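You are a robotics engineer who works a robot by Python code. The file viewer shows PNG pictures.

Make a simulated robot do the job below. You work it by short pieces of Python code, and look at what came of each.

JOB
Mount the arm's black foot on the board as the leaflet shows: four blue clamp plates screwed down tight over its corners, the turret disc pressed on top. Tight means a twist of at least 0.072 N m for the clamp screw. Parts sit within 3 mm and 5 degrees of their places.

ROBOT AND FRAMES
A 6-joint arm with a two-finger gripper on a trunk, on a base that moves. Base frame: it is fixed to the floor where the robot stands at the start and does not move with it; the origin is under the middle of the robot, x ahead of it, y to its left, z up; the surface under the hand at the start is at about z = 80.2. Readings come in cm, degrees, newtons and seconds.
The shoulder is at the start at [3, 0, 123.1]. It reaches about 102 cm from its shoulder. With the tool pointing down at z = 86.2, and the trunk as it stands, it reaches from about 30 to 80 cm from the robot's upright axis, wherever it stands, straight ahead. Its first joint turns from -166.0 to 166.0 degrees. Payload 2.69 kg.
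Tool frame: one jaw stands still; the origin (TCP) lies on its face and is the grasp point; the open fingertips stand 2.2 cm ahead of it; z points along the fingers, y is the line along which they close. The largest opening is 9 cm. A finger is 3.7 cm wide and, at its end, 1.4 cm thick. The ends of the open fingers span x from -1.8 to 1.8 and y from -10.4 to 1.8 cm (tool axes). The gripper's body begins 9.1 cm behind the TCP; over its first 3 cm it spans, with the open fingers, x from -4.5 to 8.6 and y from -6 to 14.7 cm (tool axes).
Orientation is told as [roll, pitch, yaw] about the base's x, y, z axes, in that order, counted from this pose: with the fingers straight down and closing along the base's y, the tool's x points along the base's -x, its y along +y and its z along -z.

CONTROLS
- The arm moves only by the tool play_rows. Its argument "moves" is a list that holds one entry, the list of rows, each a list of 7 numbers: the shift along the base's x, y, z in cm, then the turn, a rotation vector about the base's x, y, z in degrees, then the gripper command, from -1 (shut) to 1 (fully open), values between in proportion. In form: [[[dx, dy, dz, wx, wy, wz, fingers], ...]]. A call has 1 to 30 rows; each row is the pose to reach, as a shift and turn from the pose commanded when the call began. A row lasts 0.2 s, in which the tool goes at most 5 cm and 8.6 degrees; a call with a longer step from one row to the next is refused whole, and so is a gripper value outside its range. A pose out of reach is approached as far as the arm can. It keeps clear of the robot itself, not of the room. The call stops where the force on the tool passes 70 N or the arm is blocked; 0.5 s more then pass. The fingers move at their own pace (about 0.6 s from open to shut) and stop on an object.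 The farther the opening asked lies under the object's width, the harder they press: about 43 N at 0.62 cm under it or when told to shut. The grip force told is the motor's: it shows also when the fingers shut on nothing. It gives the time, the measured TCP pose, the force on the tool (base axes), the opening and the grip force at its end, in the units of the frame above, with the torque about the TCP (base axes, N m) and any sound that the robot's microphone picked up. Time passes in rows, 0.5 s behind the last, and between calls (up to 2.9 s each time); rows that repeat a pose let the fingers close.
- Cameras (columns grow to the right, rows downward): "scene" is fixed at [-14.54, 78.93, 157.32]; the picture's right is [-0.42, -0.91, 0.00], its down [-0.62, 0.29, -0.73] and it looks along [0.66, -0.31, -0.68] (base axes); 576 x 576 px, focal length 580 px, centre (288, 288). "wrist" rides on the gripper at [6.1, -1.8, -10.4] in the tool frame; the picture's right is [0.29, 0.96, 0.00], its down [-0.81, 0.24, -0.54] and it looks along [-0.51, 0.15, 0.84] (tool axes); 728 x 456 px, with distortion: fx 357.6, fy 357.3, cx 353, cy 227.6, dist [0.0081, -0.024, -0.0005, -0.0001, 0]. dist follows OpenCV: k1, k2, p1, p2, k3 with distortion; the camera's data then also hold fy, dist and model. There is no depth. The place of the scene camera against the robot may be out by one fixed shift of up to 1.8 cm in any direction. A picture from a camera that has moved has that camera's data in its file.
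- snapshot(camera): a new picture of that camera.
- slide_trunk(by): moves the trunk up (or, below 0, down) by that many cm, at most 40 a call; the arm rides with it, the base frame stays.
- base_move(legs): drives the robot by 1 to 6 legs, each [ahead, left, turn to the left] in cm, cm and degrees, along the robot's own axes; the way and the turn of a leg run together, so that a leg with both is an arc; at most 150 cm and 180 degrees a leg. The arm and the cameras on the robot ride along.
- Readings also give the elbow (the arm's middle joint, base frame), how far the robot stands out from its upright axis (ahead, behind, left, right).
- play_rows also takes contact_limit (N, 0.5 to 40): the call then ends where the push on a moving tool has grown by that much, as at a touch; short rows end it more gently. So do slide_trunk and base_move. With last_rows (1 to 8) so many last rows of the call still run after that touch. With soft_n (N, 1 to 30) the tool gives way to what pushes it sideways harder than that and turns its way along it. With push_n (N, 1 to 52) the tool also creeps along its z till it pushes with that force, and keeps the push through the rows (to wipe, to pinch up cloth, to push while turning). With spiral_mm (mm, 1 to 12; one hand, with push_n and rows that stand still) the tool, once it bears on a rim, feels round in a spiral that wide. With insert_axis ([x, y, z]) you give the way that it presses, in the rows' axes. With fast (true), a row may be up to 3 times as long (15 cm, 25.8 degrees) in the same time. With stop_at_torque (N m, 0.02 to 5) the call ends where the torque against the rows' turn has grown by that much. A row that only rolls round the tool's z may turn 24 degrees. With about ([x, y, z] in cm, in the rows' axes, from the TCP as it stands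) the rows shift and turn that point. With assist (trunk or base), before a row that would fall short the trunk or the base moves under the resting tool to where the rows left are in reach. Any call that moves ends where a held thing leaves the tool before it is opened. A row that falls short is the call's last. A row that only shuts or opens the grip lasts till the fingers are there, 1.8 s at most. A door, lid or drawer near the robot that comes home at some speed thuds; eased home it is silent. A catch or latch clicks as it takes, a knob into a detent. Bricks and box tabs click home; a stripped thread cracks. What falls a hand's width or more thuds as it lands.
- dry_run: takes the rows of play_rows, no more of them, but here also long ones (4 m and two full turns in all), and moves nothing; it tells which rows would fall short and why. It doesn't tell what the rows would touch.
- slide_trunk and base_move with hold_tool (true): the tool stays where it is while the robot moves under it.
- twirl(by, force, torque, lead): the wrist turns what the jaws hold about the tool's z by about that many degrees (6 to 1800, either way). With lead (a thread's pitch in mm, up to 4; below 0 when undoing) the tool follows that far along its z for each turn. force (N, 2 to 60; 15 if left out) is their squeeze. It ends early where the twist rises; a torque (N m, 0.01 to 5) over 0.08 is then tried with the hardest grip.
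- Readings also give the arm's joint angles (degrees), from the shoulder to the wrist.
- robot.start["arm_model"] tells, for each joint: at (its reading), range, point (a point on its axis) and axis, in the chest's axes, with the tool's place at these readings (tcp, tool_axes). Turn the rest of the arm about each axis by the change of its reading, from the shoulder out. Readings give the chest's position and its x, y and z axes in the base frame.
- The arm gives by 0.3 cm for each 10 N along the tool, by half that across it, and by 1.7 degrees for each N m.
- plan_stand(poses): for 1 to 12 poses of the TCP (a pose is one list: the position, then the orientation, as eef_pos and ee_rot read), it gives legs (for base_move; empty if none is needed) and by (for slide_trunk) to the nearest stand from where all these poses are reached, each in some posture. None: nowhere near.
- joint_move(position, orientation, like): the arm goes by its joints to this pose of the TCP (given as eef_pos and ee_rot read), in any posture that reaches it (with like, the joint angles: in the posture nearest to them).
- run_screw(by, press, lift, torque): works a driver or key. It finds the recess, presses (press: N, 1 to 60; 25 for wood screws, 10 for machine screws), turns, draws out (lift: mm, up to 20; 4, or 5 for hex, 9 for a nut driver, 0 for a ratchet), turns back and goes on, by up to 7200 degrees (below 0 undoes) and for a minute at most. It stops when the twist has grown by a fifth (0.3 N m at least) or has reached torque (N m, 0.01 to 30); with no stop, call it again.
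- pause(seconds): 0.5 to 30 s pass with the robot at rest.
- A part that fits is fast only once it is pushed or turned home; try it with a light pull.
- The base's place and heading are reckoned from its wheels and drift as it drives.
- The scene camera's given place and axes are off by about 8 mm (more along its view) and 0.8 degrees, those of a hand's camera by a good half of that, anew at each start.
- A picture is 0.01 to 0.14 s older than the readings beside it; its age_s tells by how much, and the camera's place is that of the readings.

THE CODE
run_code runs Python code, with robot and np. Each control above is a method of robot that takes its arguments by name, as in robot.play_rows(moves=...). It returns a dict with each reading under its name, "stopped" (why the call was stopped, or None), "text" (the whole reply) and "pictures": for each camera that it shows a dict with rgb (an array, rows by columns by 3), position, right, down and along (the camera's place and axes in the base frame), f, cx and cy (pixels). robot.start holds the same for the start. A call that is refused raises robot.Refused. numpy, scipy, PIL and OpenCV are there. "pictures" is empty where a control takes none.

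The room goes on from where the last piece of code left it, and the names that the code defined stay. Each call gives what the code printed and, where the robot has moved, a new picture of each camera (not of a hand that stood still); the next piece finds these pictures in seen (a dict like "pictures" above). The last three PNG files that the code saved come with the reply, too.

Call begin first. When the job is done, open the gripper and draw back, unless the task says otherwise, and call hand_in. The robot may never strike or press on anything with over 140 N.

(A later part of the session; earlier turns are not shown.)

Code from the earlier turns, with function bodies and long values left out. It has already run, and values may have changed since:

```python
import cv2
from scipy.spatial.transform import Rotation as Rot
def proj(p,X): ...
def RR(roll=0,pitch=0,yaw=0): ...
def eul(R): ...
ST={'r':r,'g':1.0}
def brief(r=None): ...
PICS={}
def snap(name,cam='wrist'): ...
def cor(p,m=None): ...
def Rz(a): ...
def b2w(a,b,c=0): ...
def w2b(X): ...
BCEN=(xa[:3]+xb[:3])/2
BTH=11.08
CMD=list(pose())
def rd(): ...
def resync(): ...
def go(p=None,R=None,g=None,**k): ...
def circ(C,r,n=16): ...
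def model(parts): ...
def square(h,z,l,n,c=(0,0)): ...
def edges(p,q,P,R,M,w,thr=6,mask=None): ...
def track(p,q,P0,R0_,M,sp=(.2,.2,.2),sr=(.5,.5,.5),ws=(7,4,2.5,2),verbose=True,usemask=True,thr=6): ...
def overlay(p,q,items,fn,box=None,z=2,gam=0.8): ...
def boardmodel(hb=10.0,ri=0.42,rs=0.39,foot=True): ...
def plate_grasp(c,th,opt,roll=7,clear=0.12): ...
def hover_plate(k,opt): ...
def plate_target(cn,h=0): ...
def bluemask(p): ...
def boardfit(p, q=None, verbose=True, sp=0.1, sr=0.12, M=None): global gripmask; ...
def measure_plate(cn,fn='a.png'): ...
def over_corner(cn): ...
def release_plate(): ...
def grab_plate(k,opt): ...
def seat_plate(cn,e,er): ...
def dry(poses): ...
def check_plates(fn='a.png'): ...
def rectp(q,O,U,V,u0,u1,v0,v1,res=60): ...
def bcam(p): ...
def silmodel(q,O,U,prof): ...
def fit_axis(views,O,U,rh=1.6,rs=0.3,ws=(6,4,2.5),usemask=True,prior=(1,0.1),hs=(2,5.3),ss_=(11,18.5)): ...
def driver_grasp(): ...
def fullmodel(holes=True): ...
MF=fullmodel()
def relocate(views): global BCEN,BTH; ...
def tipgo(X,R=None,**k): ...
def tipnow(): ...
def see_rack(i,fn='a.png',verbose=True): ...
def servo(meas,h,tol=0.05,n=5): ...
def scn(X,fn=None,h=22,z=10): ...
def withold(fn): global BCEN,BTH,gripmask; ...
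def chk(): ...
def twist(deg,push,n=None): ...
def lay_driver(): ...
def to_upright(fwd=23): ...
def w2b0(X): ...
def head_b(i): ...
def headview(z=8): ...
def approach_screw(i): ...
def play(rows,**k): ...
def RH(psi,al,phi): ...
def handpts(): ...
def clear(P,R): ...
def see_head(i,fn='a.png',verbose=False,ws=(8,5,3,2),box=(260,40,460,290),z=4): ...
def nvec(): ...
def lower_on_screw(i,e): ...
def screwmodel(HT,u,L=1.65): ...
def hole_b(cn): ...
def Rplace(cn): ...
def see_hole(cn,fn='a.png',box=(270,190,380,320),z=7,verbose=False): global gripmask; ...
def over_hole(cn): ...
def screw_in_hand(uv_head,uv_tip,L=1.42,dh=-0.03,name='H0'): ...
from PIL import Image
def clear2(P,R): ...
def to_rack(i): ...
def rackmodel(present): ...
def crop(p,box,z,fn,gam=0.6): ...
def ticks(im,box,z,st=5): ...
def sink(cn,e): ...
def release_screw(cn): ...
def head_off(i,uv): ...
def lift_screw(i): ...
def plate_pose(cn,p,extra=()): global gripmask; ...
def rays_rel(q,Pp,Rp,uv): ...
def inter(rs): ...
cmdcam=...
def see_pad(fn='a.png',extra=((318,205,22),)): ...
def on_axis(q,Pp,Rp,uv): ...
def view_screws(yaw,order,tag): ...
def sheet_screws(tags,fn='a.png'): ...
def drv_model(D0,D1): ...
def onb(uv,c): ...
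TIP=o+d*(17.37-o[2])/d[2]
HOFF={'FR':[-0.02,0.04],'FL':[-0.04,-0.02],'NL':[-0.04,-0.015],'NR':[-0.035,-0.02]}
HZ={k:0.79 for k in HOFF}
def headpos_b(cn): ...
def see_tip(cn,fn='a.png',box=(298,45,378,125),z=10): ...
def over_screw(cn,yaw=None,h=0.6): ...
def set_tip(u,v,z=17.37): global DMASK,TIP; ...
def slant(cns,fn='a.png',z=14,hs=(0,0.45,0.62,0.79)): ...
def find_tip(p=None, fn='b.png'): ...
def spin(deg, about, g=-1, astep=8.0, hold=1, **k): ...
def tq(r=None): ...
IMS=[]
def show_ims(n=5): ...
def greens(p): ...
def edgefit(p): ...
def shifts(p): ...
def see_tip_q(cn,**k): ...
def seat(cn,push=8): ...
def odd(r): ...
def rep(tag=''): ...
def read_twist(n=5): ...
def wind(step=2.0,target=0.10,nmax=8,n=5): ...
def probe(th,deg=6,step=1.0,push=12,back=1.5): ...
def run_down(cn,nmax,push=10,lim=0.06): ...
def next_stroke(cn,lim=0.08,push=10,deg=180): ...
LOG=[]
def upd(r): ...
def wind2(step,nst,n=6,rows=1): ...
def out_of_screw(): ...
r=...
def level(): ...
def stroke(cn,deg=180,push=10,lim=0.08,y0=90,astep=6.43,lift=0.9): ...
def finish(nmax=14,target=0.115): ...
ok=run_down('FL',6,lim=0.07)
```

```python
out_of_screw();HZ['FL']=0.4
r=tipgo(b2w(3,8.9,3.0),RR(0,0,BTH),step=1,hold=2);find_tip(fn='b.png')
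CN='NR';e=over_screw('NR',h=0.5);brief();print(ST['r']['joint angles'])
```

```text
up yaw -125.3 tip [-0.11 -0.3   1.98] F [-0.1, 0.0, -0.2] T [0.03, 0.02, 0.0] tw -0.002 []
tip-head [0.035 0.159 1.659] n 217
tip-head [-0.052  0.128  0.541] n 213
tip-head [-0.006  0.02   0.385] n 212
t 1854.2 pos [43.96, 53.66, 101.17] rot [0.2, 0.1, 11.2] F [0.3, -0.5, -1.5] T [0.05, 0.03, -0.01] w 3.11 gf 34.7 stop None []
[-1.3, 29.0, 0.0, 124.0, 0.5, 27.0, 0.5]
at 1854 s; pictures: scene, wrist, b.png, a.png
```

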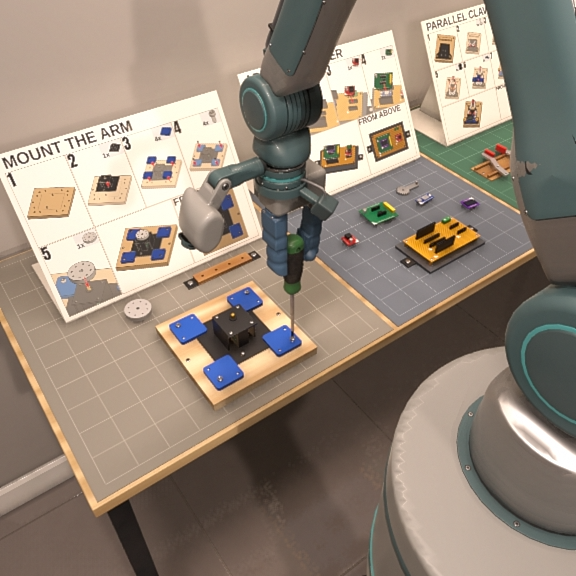

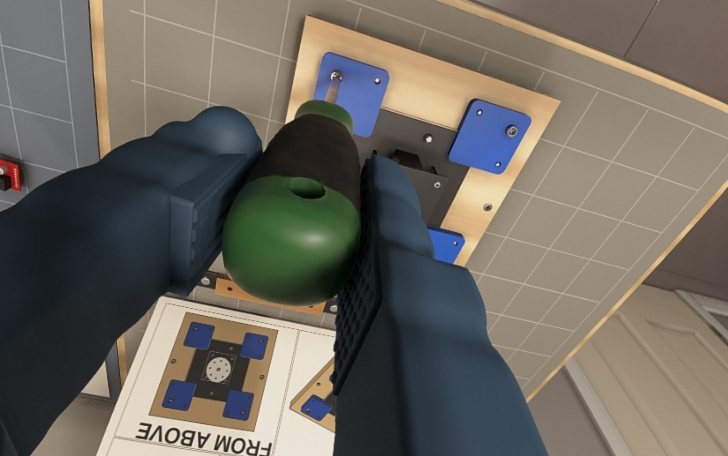

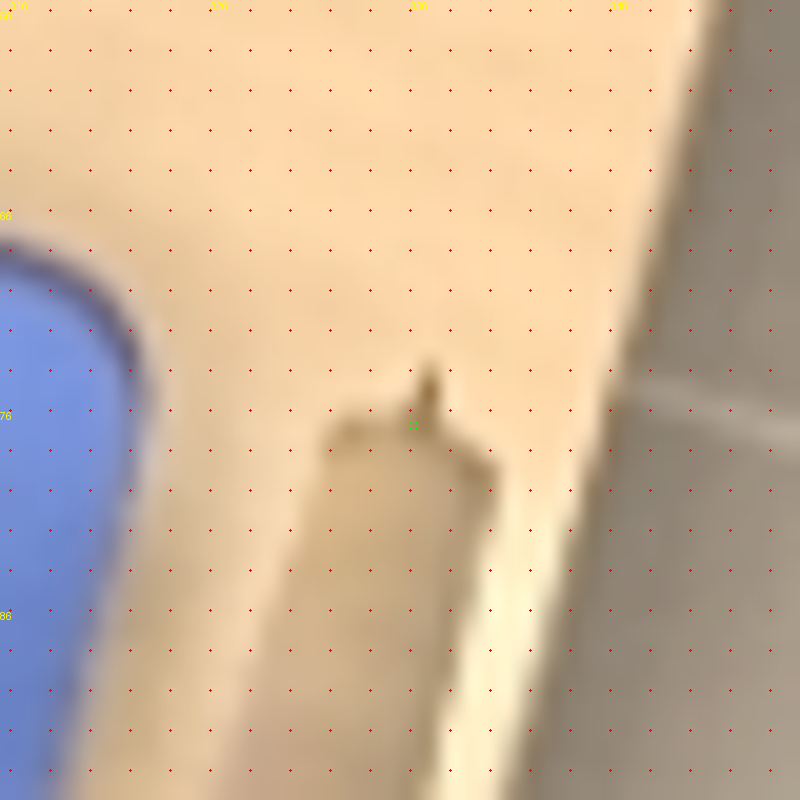

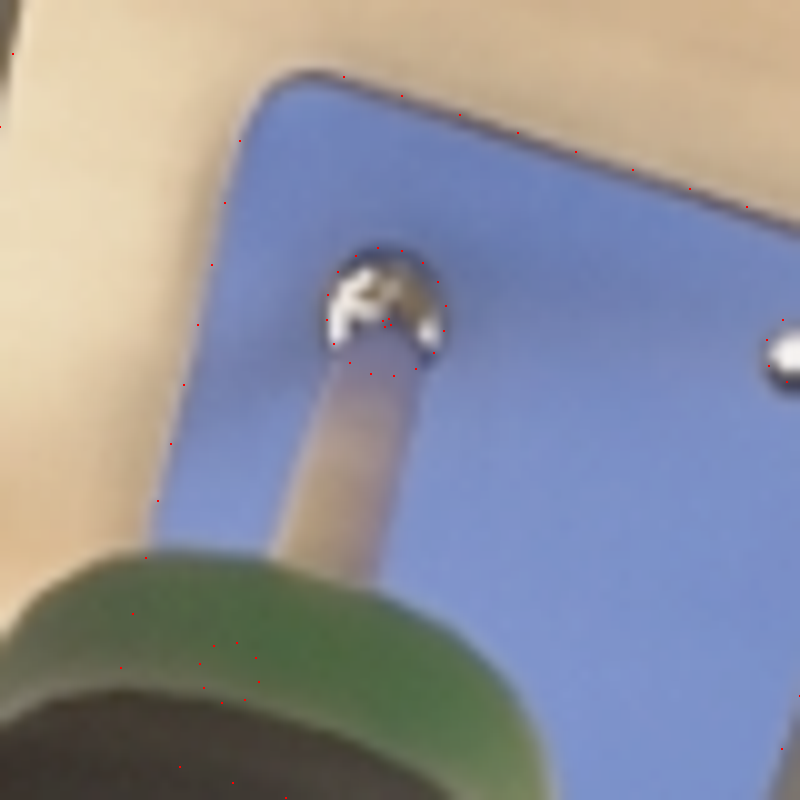

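```python
set_tip(336.1,77.0)
for k in range(2):
    r=stroke('NR',push=7,lift=0.9 if k else 0.2,lim=0.07)
    if r['stopped']:break
if not r['stopped']:print(run_down('NR',4,lim=0.07))
find_tip(fn='b.png');show_ims(6);brief()
```

```text
TIP [ 0.895 -1.477 17.37 ]
press e=[ 0.  -0.   0.3] yaw 90.1 tip [ 0.02 -0.11  0.6 ] F [-0.79, 0.02, 5.18] T [-0.01, 0.1, -0.02] tw -0.016 []
turn yaw -89.4 tip [-0.08 -0.15  0.49] F [0.4, -0.89, 6.63] T [-0.16, -0.06, 0.03] tw 0.018 []
press e=[-0.01  0.02  0.33] yaw 89.7 tip [ 0.01 -0.1   0.5 ] F [-0.62, -0.63, 5.03] T [-0.13, 0.07, -0.02] tw -0.006 []
turn yaw -89.9 tip [-0.07 -0.15  0.42] F [0.74, -1.92, 6.38] T [-0.25, 0.01, 0.0] tw -0.027 []
press e=[ 0.06 -0.02  0.24] yaw 89.8 tip [ 0.03 -0.03  0.34] F [-0.58, -0.21, 7.53] T [-0.08, -0.01, 0.01] tw 0.017 []
turn yaw -90.1 tip [-0.05 -0.21  0.33] F [0.55, -1.25, 8.92] T [-0.19, 0.05, 0.01] tw -0.009 []
press e=[-0.04  0.04  0.31] yaw 90.4 tip [-0.1  -0.14  0.44] F [0.35, -0.31, 7.41] T [-0.05, -0.09, 0.02] tw 0.024 []
turn yaw -89.7 tip [-0.05 -0.05  0.45] F [0.03, -1.71, 9.07] T [-0.26, 0.18, 0.06] tw 0.030 []
press e=[ 0.04 -0.02  0.29] yaw 89.8 tip [-0.04 -0.05  0.4 ] F [-0.87, -0.61, 7.75] T [-0.18, 0.12, -0.03] tw -0.015 []
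turn yaw -90.1 tip [-0.01 -0.07  0.32] F [-0.68, -0.06, 9.26] T [0.05, 0.27, -0.05] tw -0.055 []
press e=[ 0.   -0.03  0.22] yaw 90.0 tip [ 0.06 -0.16  0.38] F [-0.37, -0.06, 8.05] T [-0.05, -0.02, -0.01] tw -0.007 []
turn yaw -89.9 tip [-0.01 -0.07  0.19] F [0.45, 0.21, 9.06] T [0.11, 0.14, 0.01] tw 0.016 []
False
t 1961.5 pos [44.91, 51.57, 100.29] rot [0.0, -0.1, -78.4] F [-0.7, -0.4, 8.9] T [0.11, 0.14, 0.01] w 3.11 gf 35.2 stop None [('mean force', [0.45, 0.21, 9.06])]
at 1962 s; pictures: scene, wrist, b.png, a.png
```

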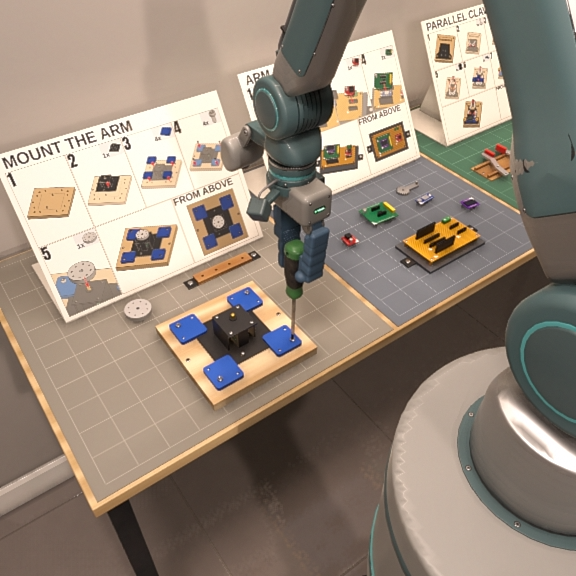

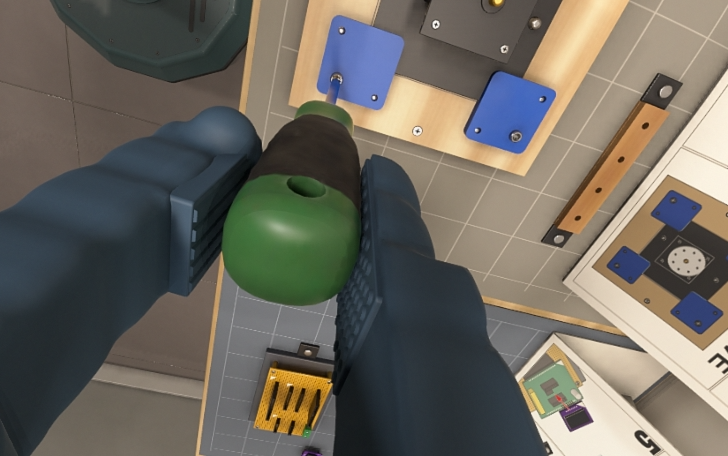

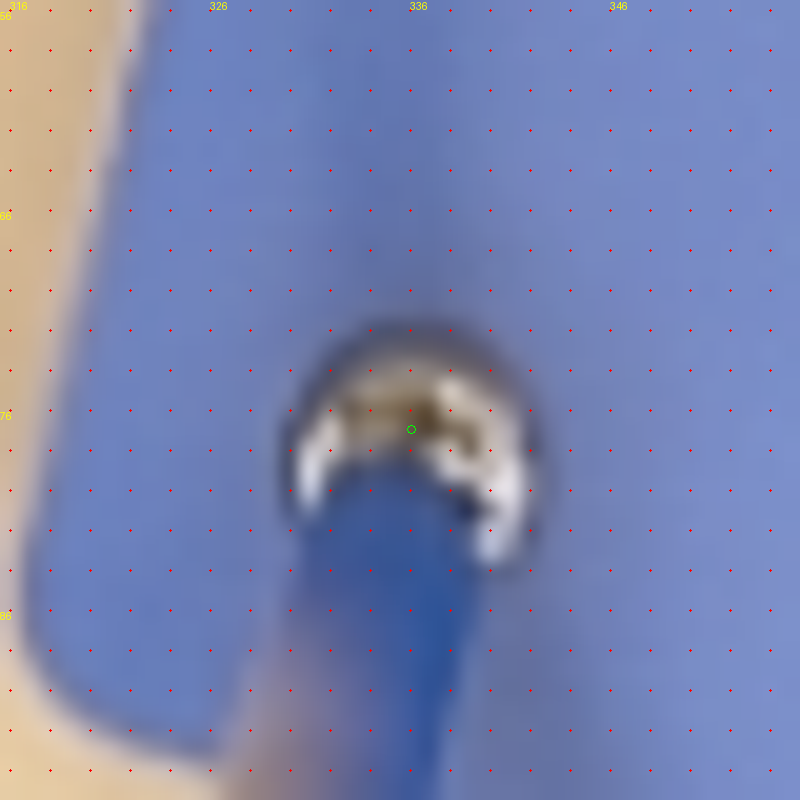

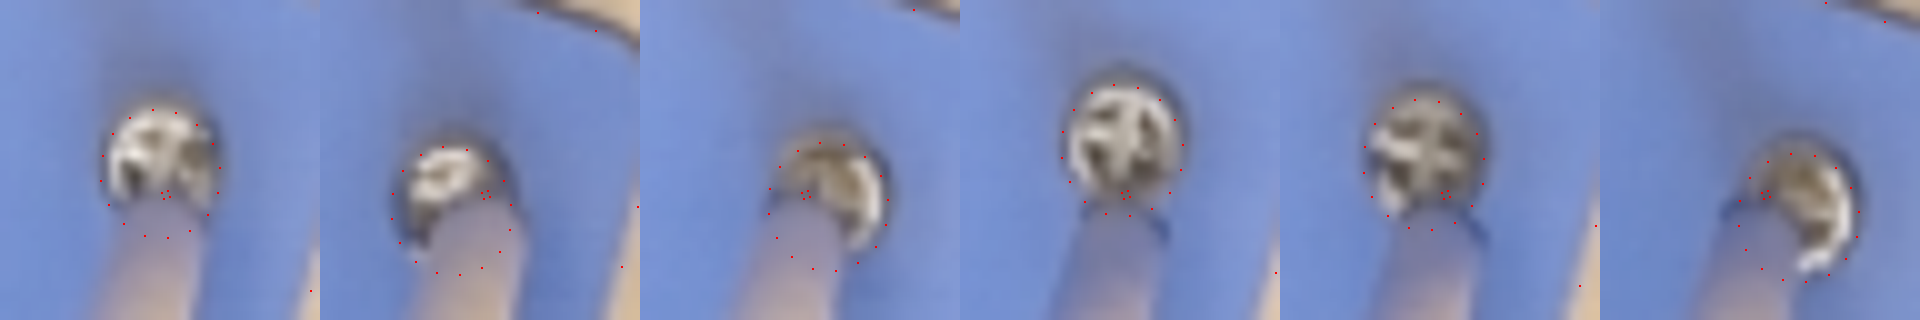

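```python
set_tip(335.8,78.5)
ok=run_down('NR',6,lim=0.07);print(ok)
if ok:print(finish())
find_tip(fn='b.png');print(LOG)
```

```text
TIP [ 0.795 -1.471 17.37 ]
press e=[-0.05 -0.01  0.35] yaw 89.9 tip [-0.1  -0.09  0.26] F [-0.33, 1.04, 7.55] T [0.13, -0.02, 0.0] tw -0.015 []
turn yaw -90.1 tip [ 0.05 -0.1   0.34] F [1.13, -0.8, 8.7] T [-0.16, 0.05, -0.01] tw -0.019 []
press e=[-0.06 -0.    0.3 ] yaw 90.0 tip [ 0.02 -0.11  0.21] F [0.04, -0.54, 8.09] T [-0.16, -0.14, -0.03] tw -0.021 []
turn yaw -90.4 tip [-0.01 -0.14  0.16] F [-0.7, 0.14, 8.16] T [0.13, 0.15, -0.07] tw -0.072 []
press e=[-0.12  0.03  0.27] yaw 89.6 tip [-0.09  0.03  0.29] F [0.52, -0.17, 6.88] T [-0.02, -0.21, -0.01] tw -0.009 []
turn yaw -90.0 tip [-0.07  0.01  0.04] F [-0.17, -0.38, 9.1] T [0.06, 0.14, 0.0] tw -0.007 []
press e=[ 0.04 -0.02  0.32] yaw 90.2 tip [-0.02 -0.13  0.06] F [0.19, -0.89, 6.54] T [-0.21, -0.15, -0.04] tw -0.026 []
turn yaw -89.8 tip [-0.12 -0.09  0.21] F [-0.99, -0.09, 8.93] T [0.08, 0.25, 0.01] tw 0.004 []
press e=[-0.01 -0.02  0.24] yaw 89.7 tip [-0.07 -0.11  0.09] F [-0.18, -0.81, 6.46] T [-0.22, -0.1, -0.04] tw -0.025 []
turn yaw 77.4 tip [-0.04 -0.25  0.07] F [-0.6, -0.1, 0.8] T [0.0, -0.06, 0.02] tw 0.026 ['stopped in row 3: the torque grew by the amount asked; the commanded pose is now the measured one']
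True
yaw 74.6 twist 0.054 [-0.6, -0.6, 8.3]
yaw 71.5 twist 0.023 [-0.3, 0.0, 9.4]
yaw 68.3 twist 0.012 [-1.6, 0.3, 13.2]
yaw 65.6 twist 0.052 [-0.7, -0.3, 11.7]
yaw 62.7 twist 0.077 [-1.8, 0.4, 11.7]
yaw 59.6 twist 0.037 [-0.4, -0.2, 9.2]
yaw 56.6 twist 0.034 [-0.8, -0.3, 8.7]
yaw 53.5 twist -0.003 [-1.2, 0.0, 8.1]
yaw 50.4 twist 0.113 [-1.3, -1.6, 8.5]
yaw 47.8 twist 0.101 [-0.5, 0.9, 8.4]
yaw 44.3 twist 0.023 [0.1, 0.9, 9.2]
yaw 41.6 twist 0.056 [-1.4, 0.9, 8.7]
yaw 38.3 twist 0.082 [-1.6, 0.7, 8.2]
yaw 35.6 twist 0.076 [-0.6, 0.8, 8.2]
False
[]
at 2055 s; pictures: scene, wrist, a.png, b.png
```

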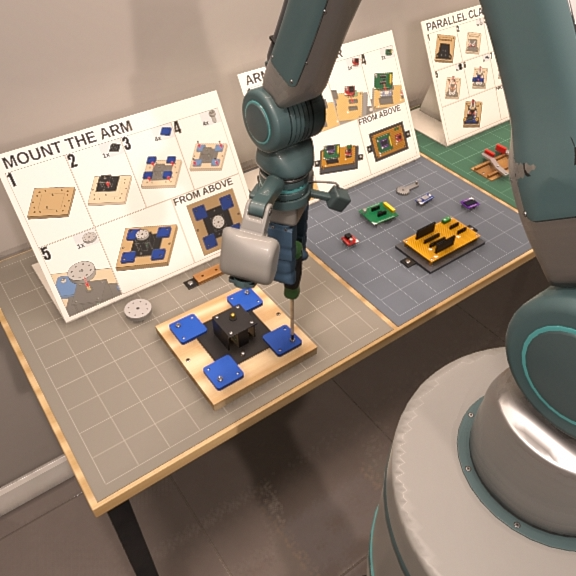

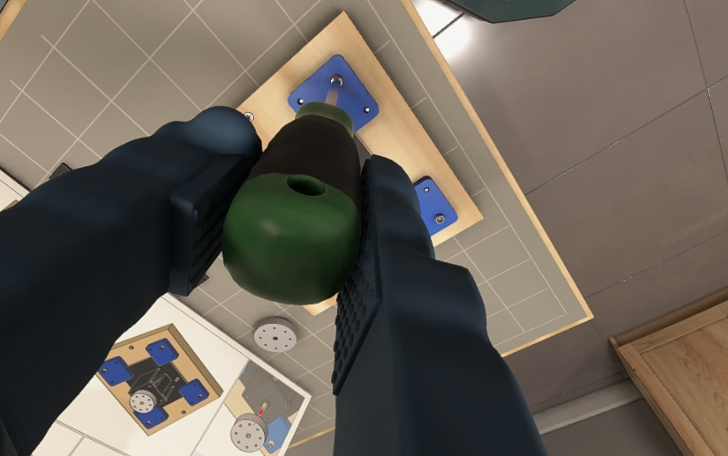

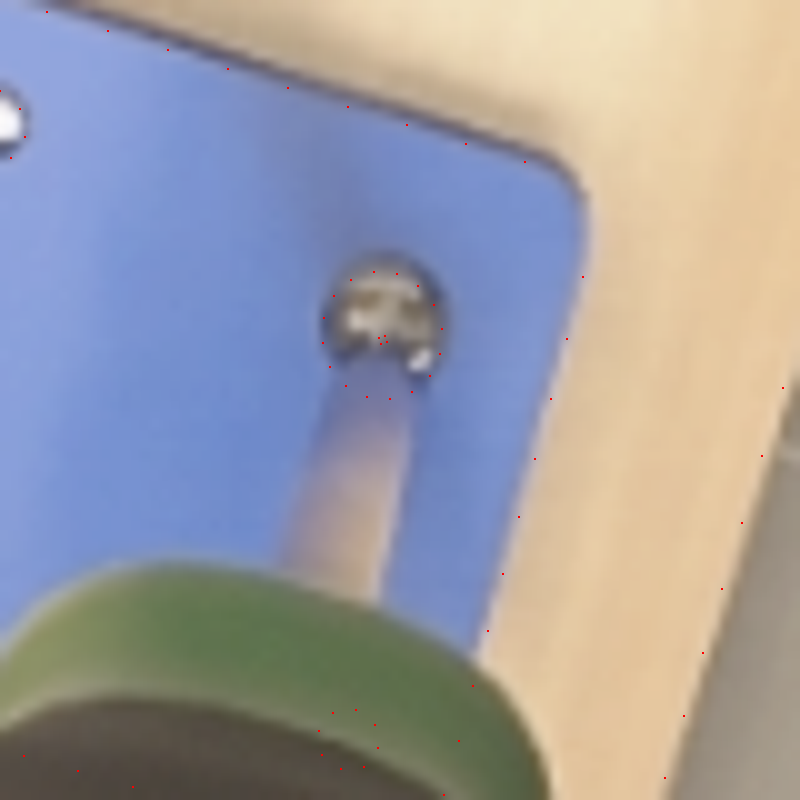

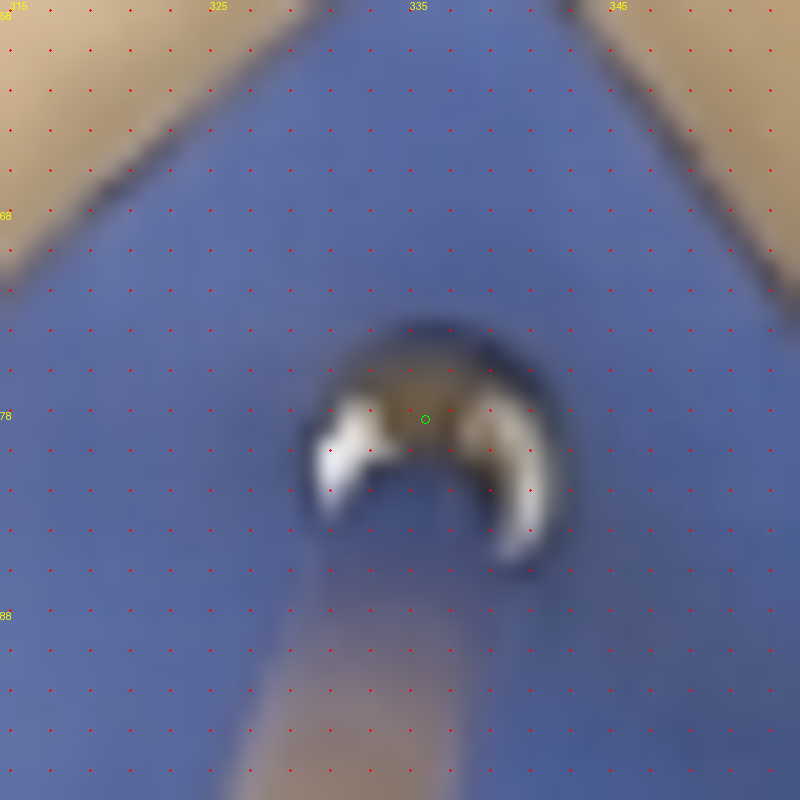

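```python
set_tip(336.2,80.3)
r=upd(robot.play_rows(moves=[[[0,0,0,0,0,0,-1]]*8],push_n=13));resync();rep('press')
A4=wind2(3,3,n=1);print(LOG)
```

```text
TIP [ 0.69  -1.414 17.37 ]
press yaw 35.4 tip [-0.1  -0.12  0.15] F [-1.56, 0.96, 11.63] T [0.01, 0.23, 0.02] tw 0.038 []
yaw 32.7 first 0.123 later 0.052 [0.05] [-1.6  0.7 11.8]
yaw 29.5 first 0.117 later 0.042 [0.04] [-1.   0.8 11.5]
yaw 26.4 first 0.105 later 0.042 [0.04] [-1.6  0.8 11.4]
[]
at 2061 s; pictures: scene, wrist
```

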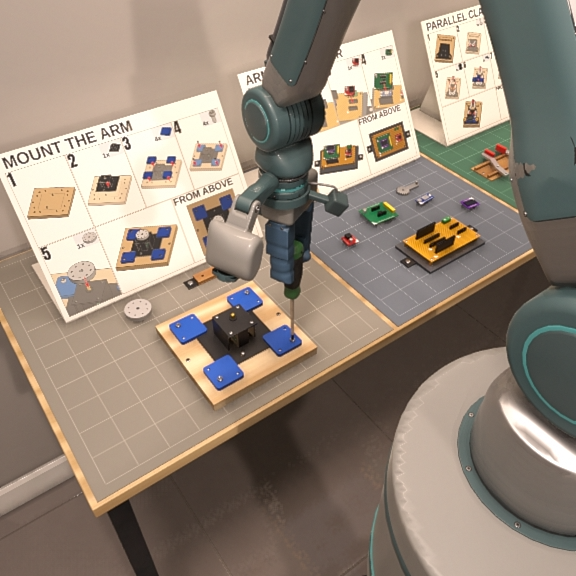

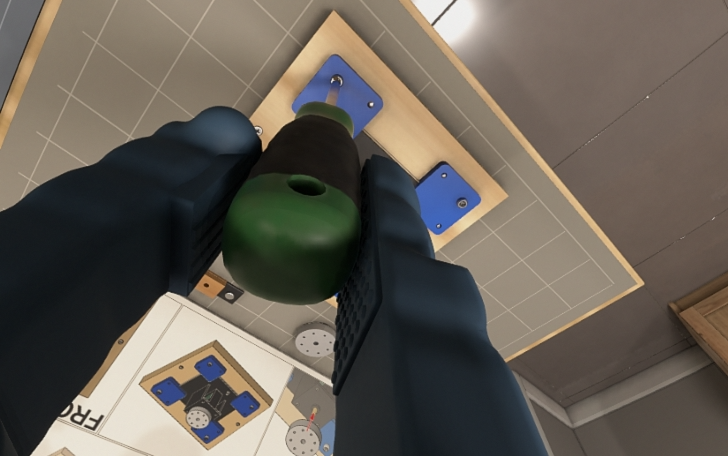

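```python
A5=wind2(0.5,6,n=4);print(A5[:,1:].mean(0),LOG)
```

```text
yaw 25.9 first 0.064 later 0.039 [0.04 0.05 0.04 0.02] [-1.6  0.9 14.1]
yaw 25.4 first 0.139 later 0.054 [0.06 0.05 0.05 0.07] [-1.5  1.  14.2]
yaw 25.0 first 0.059 later 0.013 [ 0.01  0.   -0.01  0.05] [-1.6  1.  14. ]
yaw 24.5 first 0.061 later 0.048 [0.06 0.02 0.04 0.07] [-1.6  1.2 14.2]
yaw 24.0 first 0.027 later 0.031 [0.03 0.05 0.02 0.02] [-1.5  1.1 14.2]
yaw 23.6 first 0.052 later 0.030 [ 0.03 -0.01  0.08  0.02] [-1.5  0.7 13.9]
[0.067 0.038 0.027 0.038 0.04 ] []
at 2077 s; pictures: scene, wrist
```

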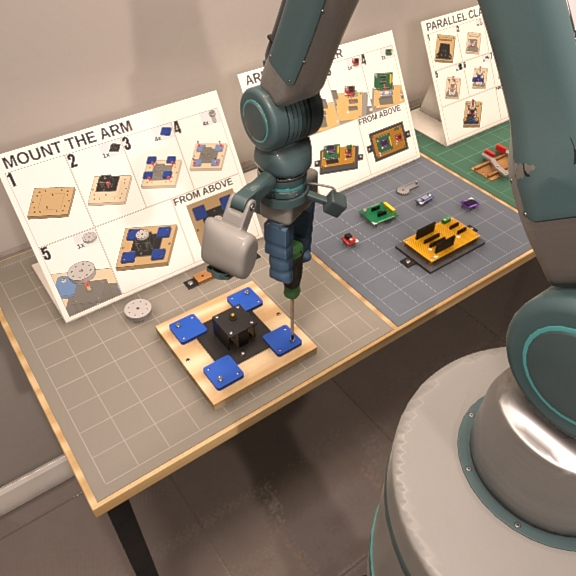

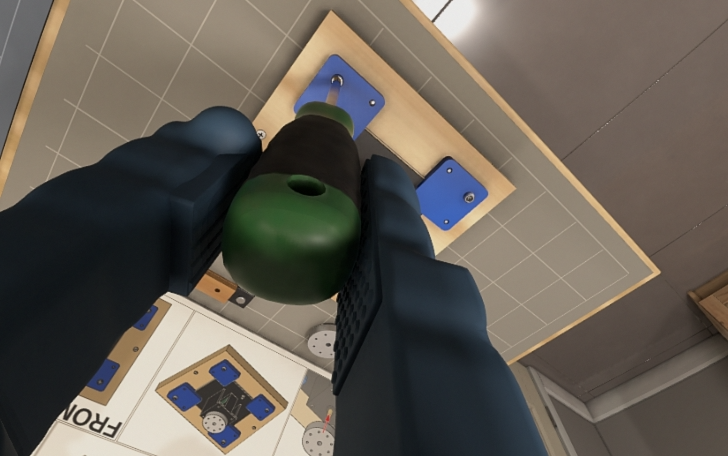

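```python
out_of_screw();HZ['NR']=0.4
r=tipgo(b2w(-3,-8.9,3.0),RR(0,0,BTH),step=1,hold=2);find_tip(fn='b.png')
CN='FR';e=over_screw('FR',yaw=BTH+72,h=0.4)
```

```text
up yaw 23.5 tip [ 0.19 -0.04  2.18] F [0.8, 0.9, -1.0] T [-0.01, 0.0, -0.01] tw -0.025 []
tip-head [-0.095 -0.028  1.676] n 264
tip-head [-0.114  0.035  0.418] n 260
tip-head [0.017 0.033 0.402] n 258
at 2088 s; pictures: scene, wrist, b.png, a.png
```

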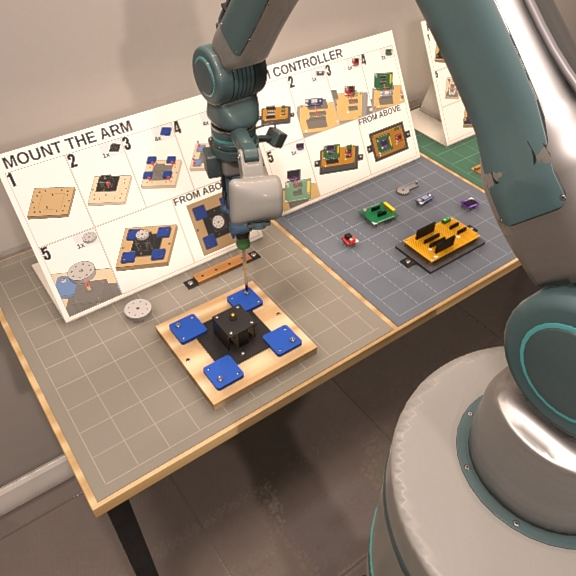

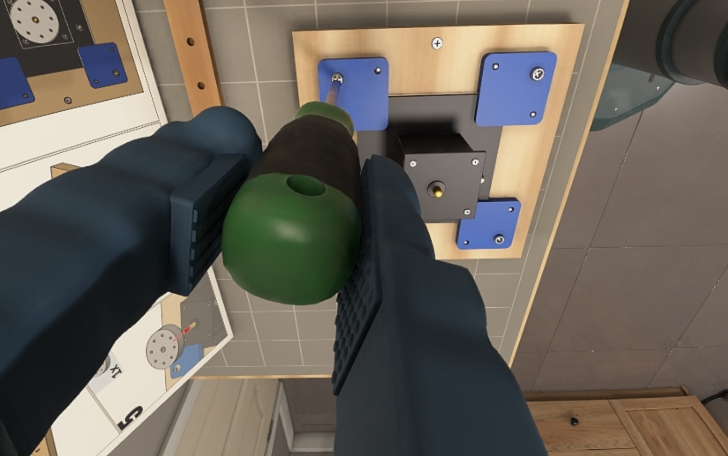

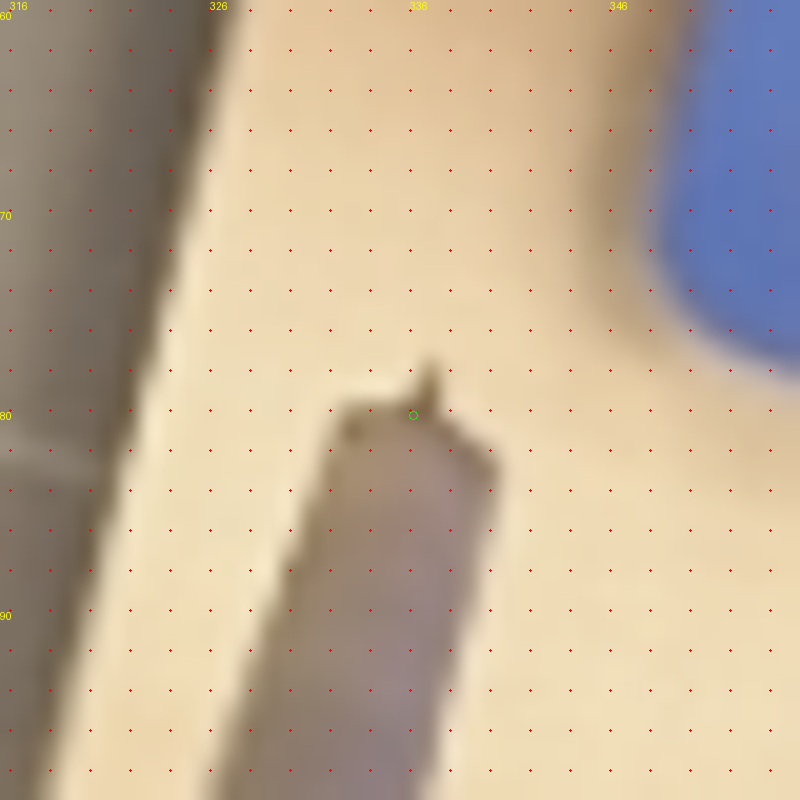

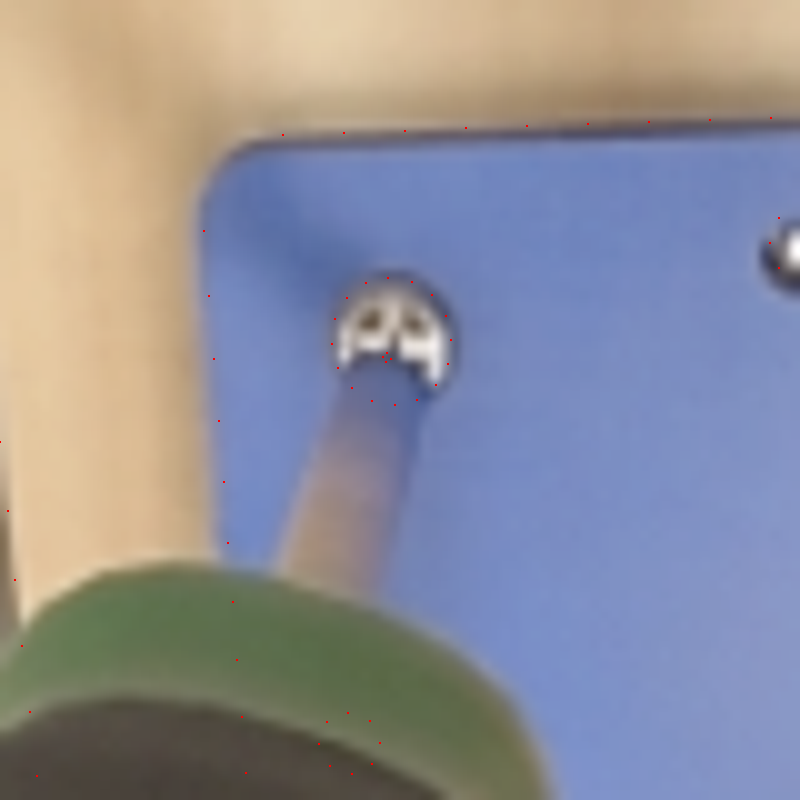

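```python
seat('FR',13)
v=[]
for k in range(6):
    r=upd(robot.play_rows(moves=[[[0,0,0,0,0,-1.5,-1]]],about=[float(x) for x in CMD[1]@TIP]));resync();v.append(tq(r))
    print('yaw %.1f twist %.3f'%(r['ee_rot'][2]-BTH,v[-1]),r['wrist_force'])
    if sum(x>0.1 for x in v)>=2:break
print(LOG)
```

```text
press e=[0.02 0.03 0.4 ] yaw 71.7 tip [-0.06  0.06  0.19] F [-1.51, 0.55, 10.45] T [0.0, 0.2, 0.04] tw 0.045 []
yaw 70.5 twist 0.037 [-1.9, 0.9, 13.0]
yaw 69.2 twist -0.024 [-2.4, 0.8, 11.6]
yaw 67.5 twist 0.005 [-1.9, 0.2, 12.6]
yaw 66.0 twist -0.014 [-2.0, 2.0, 13.2]
yaw 64.5 twist 0.018 [-1.3, 0.4, 10.3]
yaw 63.0 twist -0.024 [-1.2, 0.5, 11.5]
[]
at 2095 s; pictures: scene, wrist, a.png
```

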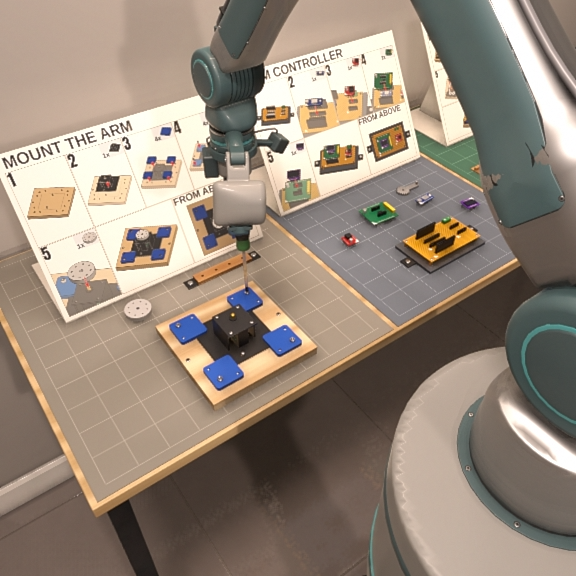

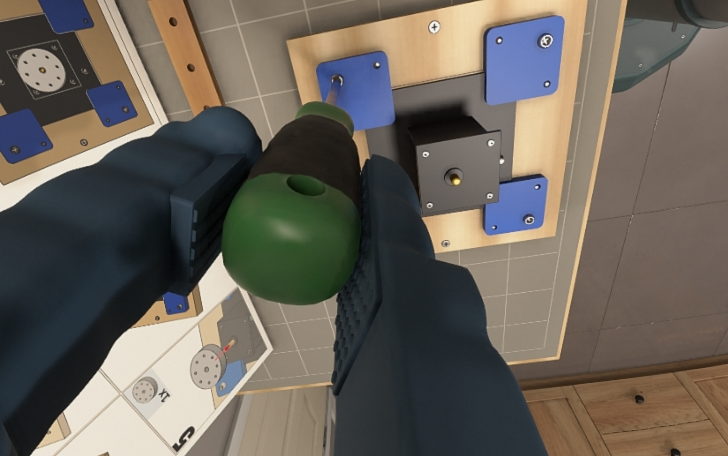

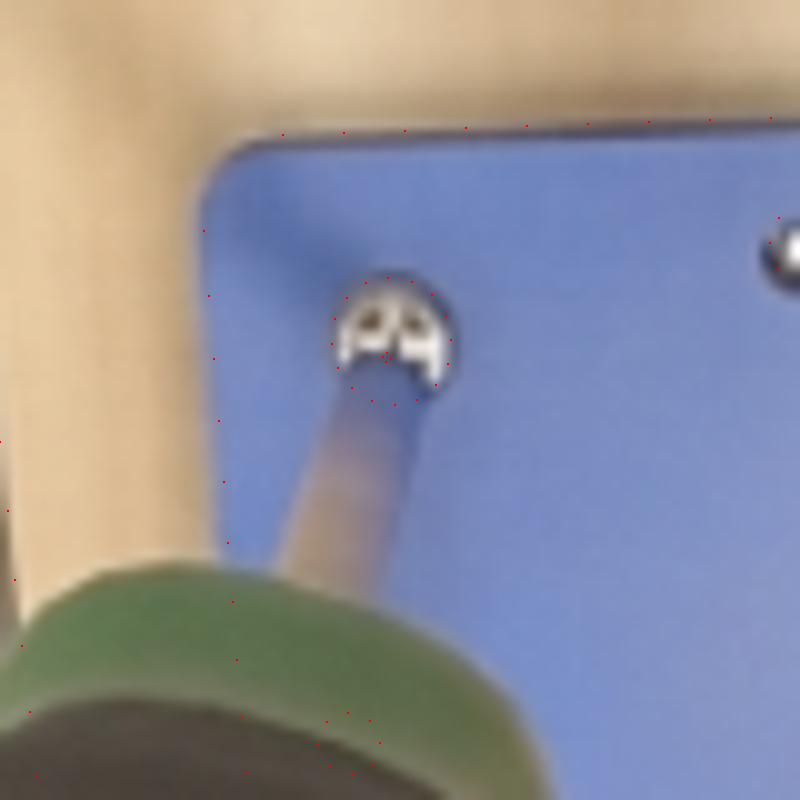

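```python
before=PICS['tt'];find_tip(fn='c.png')
r=upd(robot.play_rows(moves=[[[0,0,z,0,0,0,-1] for z in(0.3,0.6,1.0,1.5)]]));resync()
def cross_view(cn,yaws,fn='a.png',off=(0,0,0)):
    p=snap('cr');q=cmdcam(p);Pb,Rb=track(p,q,BCEN,Rz(BTH),MF,sp=(.25,.25,.12),sr=(.15,.15,.3),ws=(6,3,2),verbose=False)
    return cross_rect(p,q,Pb,Rb,cn)
def cross_rect(p,q,Pb,Rb,cn,half=0.7,n=420):
    C=np.array(hole_b(cn))+[0,0,0.33];s=np.linspace(half,-half,n);A_,B_=np.meshgrid(s,s,indexing='ij')
    X=Pb+(Rb@np.stack([C[0]+A_.ravel(),C[1]+B_.ravel(),np.full(n*n,C[2])])).T;uv=proj(q,X).astype('float32').reshape(n,n,2)
    a=cv2.remap(p['rgb'],uv[...,0],uv[...,1],cv2.INTER_CUBIC);return Image.fromarray(a)
r=tipgo(b2w(8.3,-7,2.4),RR(0,0,BTH+72),step=0.5,hold=2);im1=cross_view('FR',0)
r=tipgo(b2w(7,-5.5,2.4),RR(0,0,BTH+90),step=0.5,hold=2);im2=cross_view('FR',0)
qb=cor(before);Pb,Rb=track(before,qb,BCEN,Rz(BTH),MF,sp=(.25,.25,.12),sr=(.15,.15,.3),ws=(6,3,2),verbose=False);im0=cross_rect(before,qb,Pb,Rb,'FR')
W=Image.new('RGB',(1260,420));[W.paste(im,(420*i,0)) for i,im in enumerate((im0,im1,im2))];W.save('a.png')
```

```text
at 2098 s; pictures: scene, wrist, c.png, a.png
```

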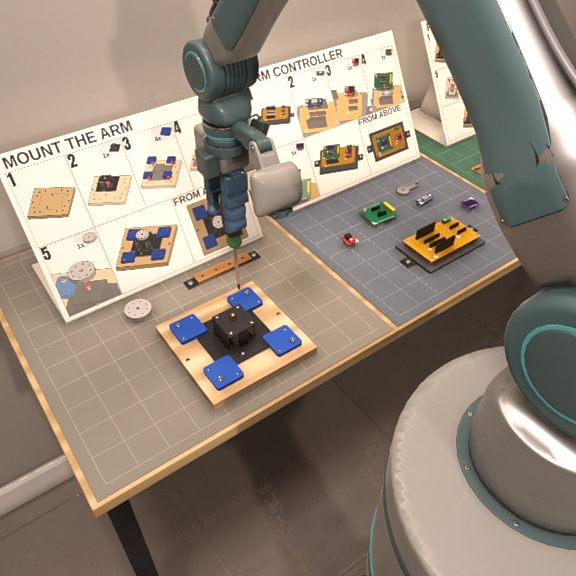

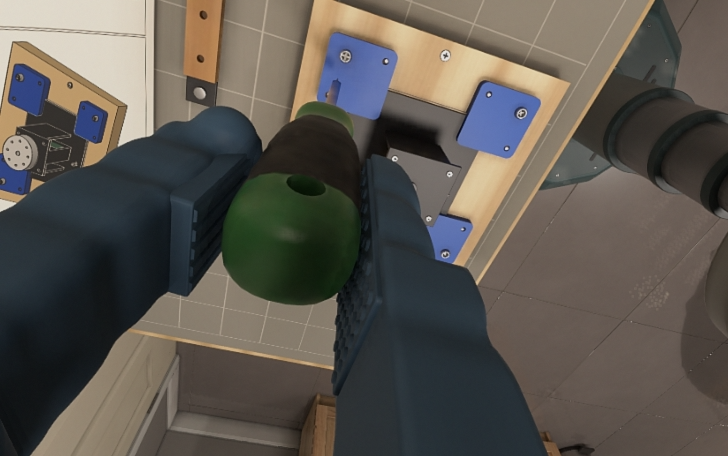

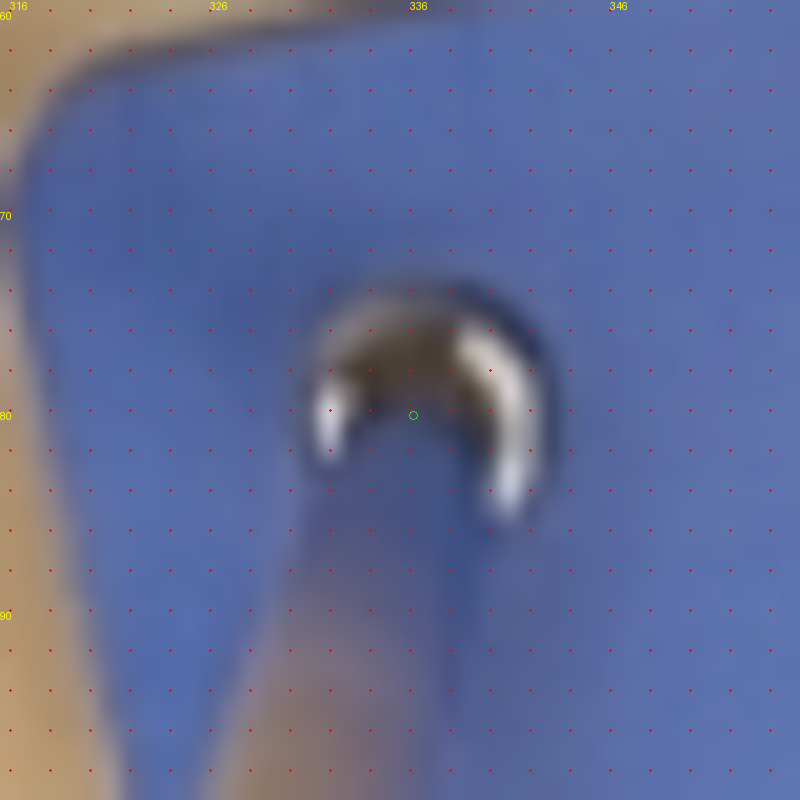

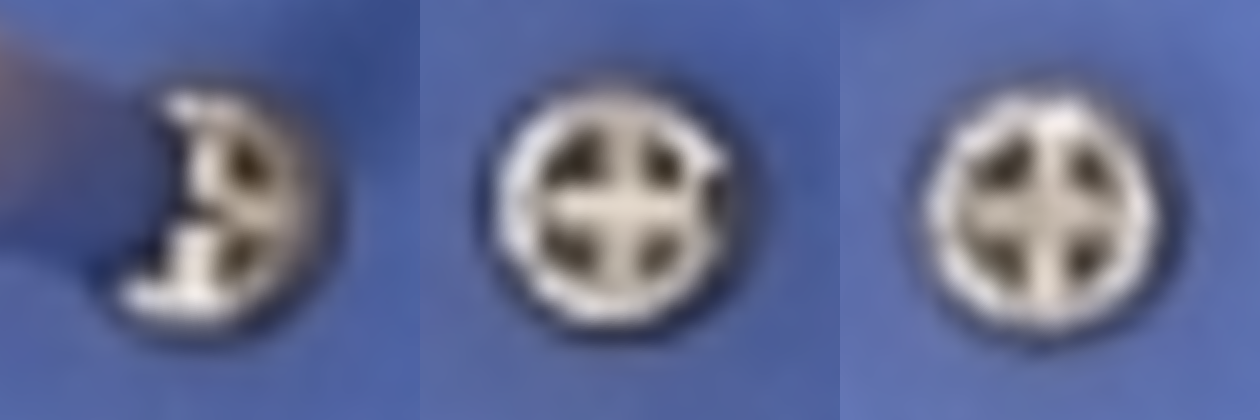

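```python
r=tipgo(b2w(*headpos_b('FR'))+[0,0,0.5],RR(0,0,BTH+86),step=0.5,hold=1)
seat('FR',12)
def steps(n,d=1.5):
    v=[]
    for k in range(n):
        r=upd(robot.play_rows(moves=[[[0,0,0,0,0,-d,-1]]],about=[float(x) for x in CMD[1]@TIP]));resync();v.append(tq(r))
        print('yaw %.1f twist %.3f z %.2f'%(r['ee_rot'][2]-BTH,v[-1],w2b(tipnow())[2]-0.81),r['wrist_force'])
        if sum(x>0.1 for x in v)>=2:break
steps(9);find_tip(fn='c.png')
```

```text
press e=[-0.   -0.03  0.29] yaw 86.3 tip [-0.17  0.07  0.14] F [-0.75, 0.35, 9.93] T [0.04, 0.0, 0.03] tw 0.028 []
yaw 84.8 twist 0.013 z 0.03 [-1.7, 0.4, 12.3]
yaw 83.4 twist 0.039 z 0.03 [-2.1, 0.8, 13.7]
yaw 81.7 twist 0.054 z 0.06 [-1.8, 1.1, 13.1]
yaw 80.3 twist 0.156 z 0.06 [-0.6, 1.2, 12.3]
yaw 78.6 twist 0.117 z 0.06 [-1.2, -0.6, 11.3]
at 2106 s; pictures: scene, wrist, a.png, c.png
```

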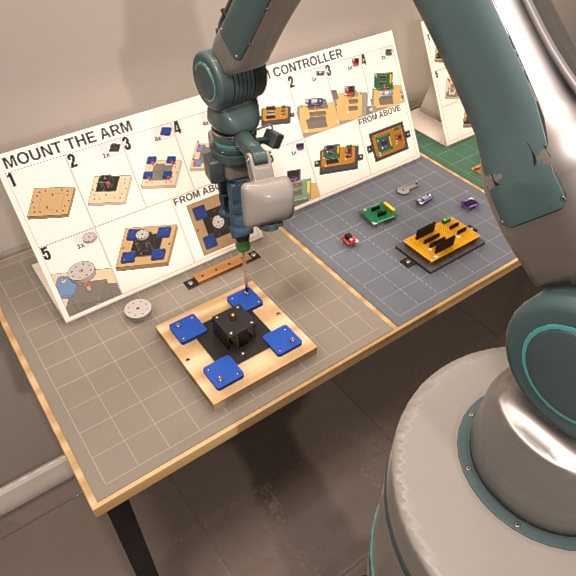

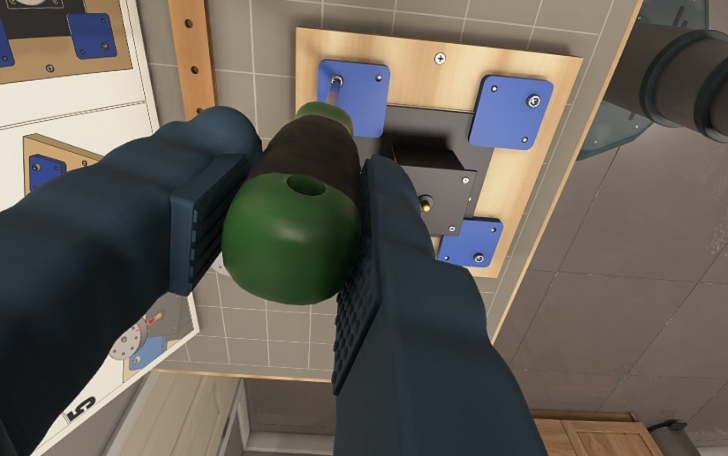

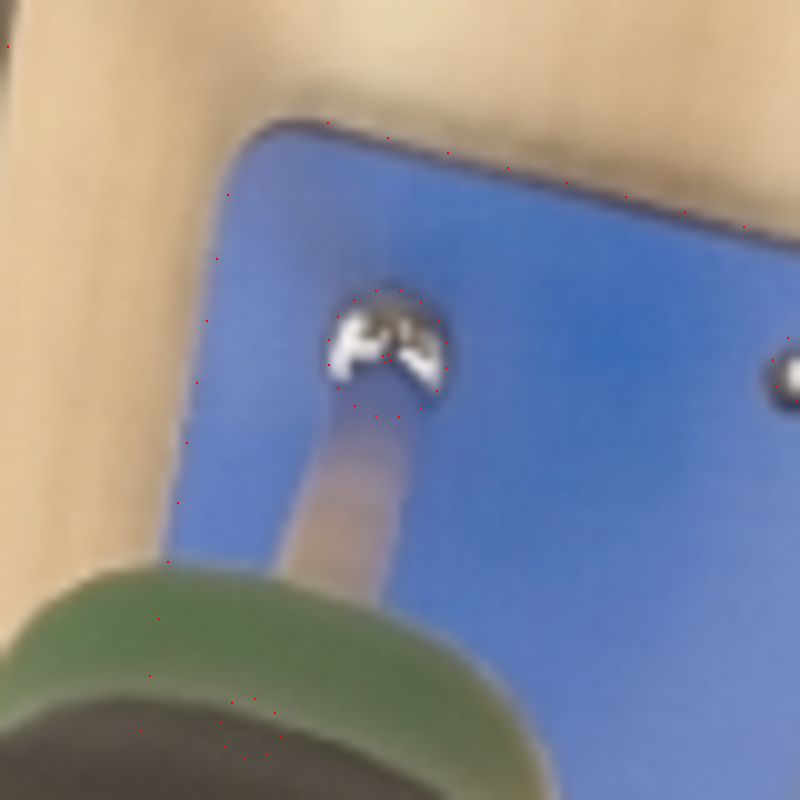

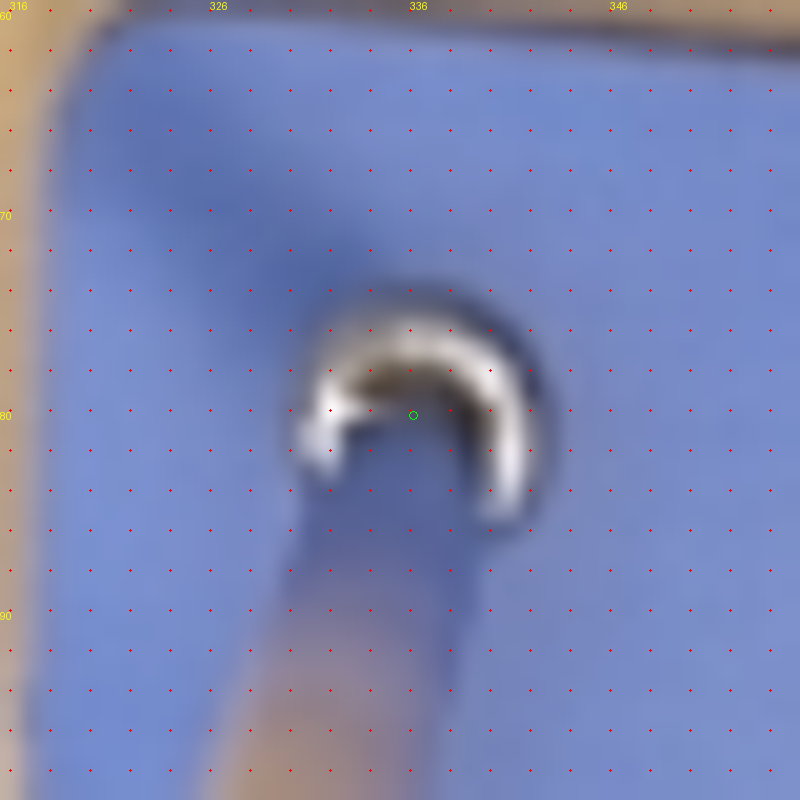

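```python
out_of_screw()
r=tipgo(b2w(5,-12,12),RR(0,0,BTH),step=1.5)
r=go([34,48,114],RR(0,0,11),step=2.5)
r=upd(robot.base_move(legs=[[-22,0,0]]));resync();brief();print(r['robot x, y, heading'],r['joint angles'])
Va=(np.array([44,47,111]),RR(0,0,BTH));Vb=(np.array([41,44,110]),RR(0,-8,BTH));dry([Va,Vb])
relocate([Va,Vb]);print(LOG)
```

```text
up yaw 78.3 tip [0.05 0.09 2.09] F [-0.5, -0.7, -0.8] T [0.0, 0.05, 0.0] tw 0.014 []
t 2114.8 pos [11.99, 43.71, 113.97] rot [-0.1, -0.3, 11.6] F [-0.9, -0.1, -0.9] T [0.01, -0.02, -0.01] w 3.11 gf 35.3 stop None []
[-23.84, 39.46, 11.1] [4.8, 1.8, 0.0, 137.2, -0.1, 40.6, -5.2]
every row is in reach
track n 297 med 0.25 d [-0.383 -0.106 -0.098  0.077 -0.052  0.144] sig [0.007 0.012 0.033 0.118 0.098 0.042]
[48.433 60.232 81.816 11.652]
track n 314 med 0.22 d [-0.335 -0.04  -0.09   0.164 -0.08   0.234] sig [0.011 0.014 0.031 0.102 0.085 0.045]
[48.467 60.306 81.824 11.742]
[48.45  60.269 81.82 ] 11.697297887139694
[]
at 2119 s; pictures: scene, wrist, a.png
```

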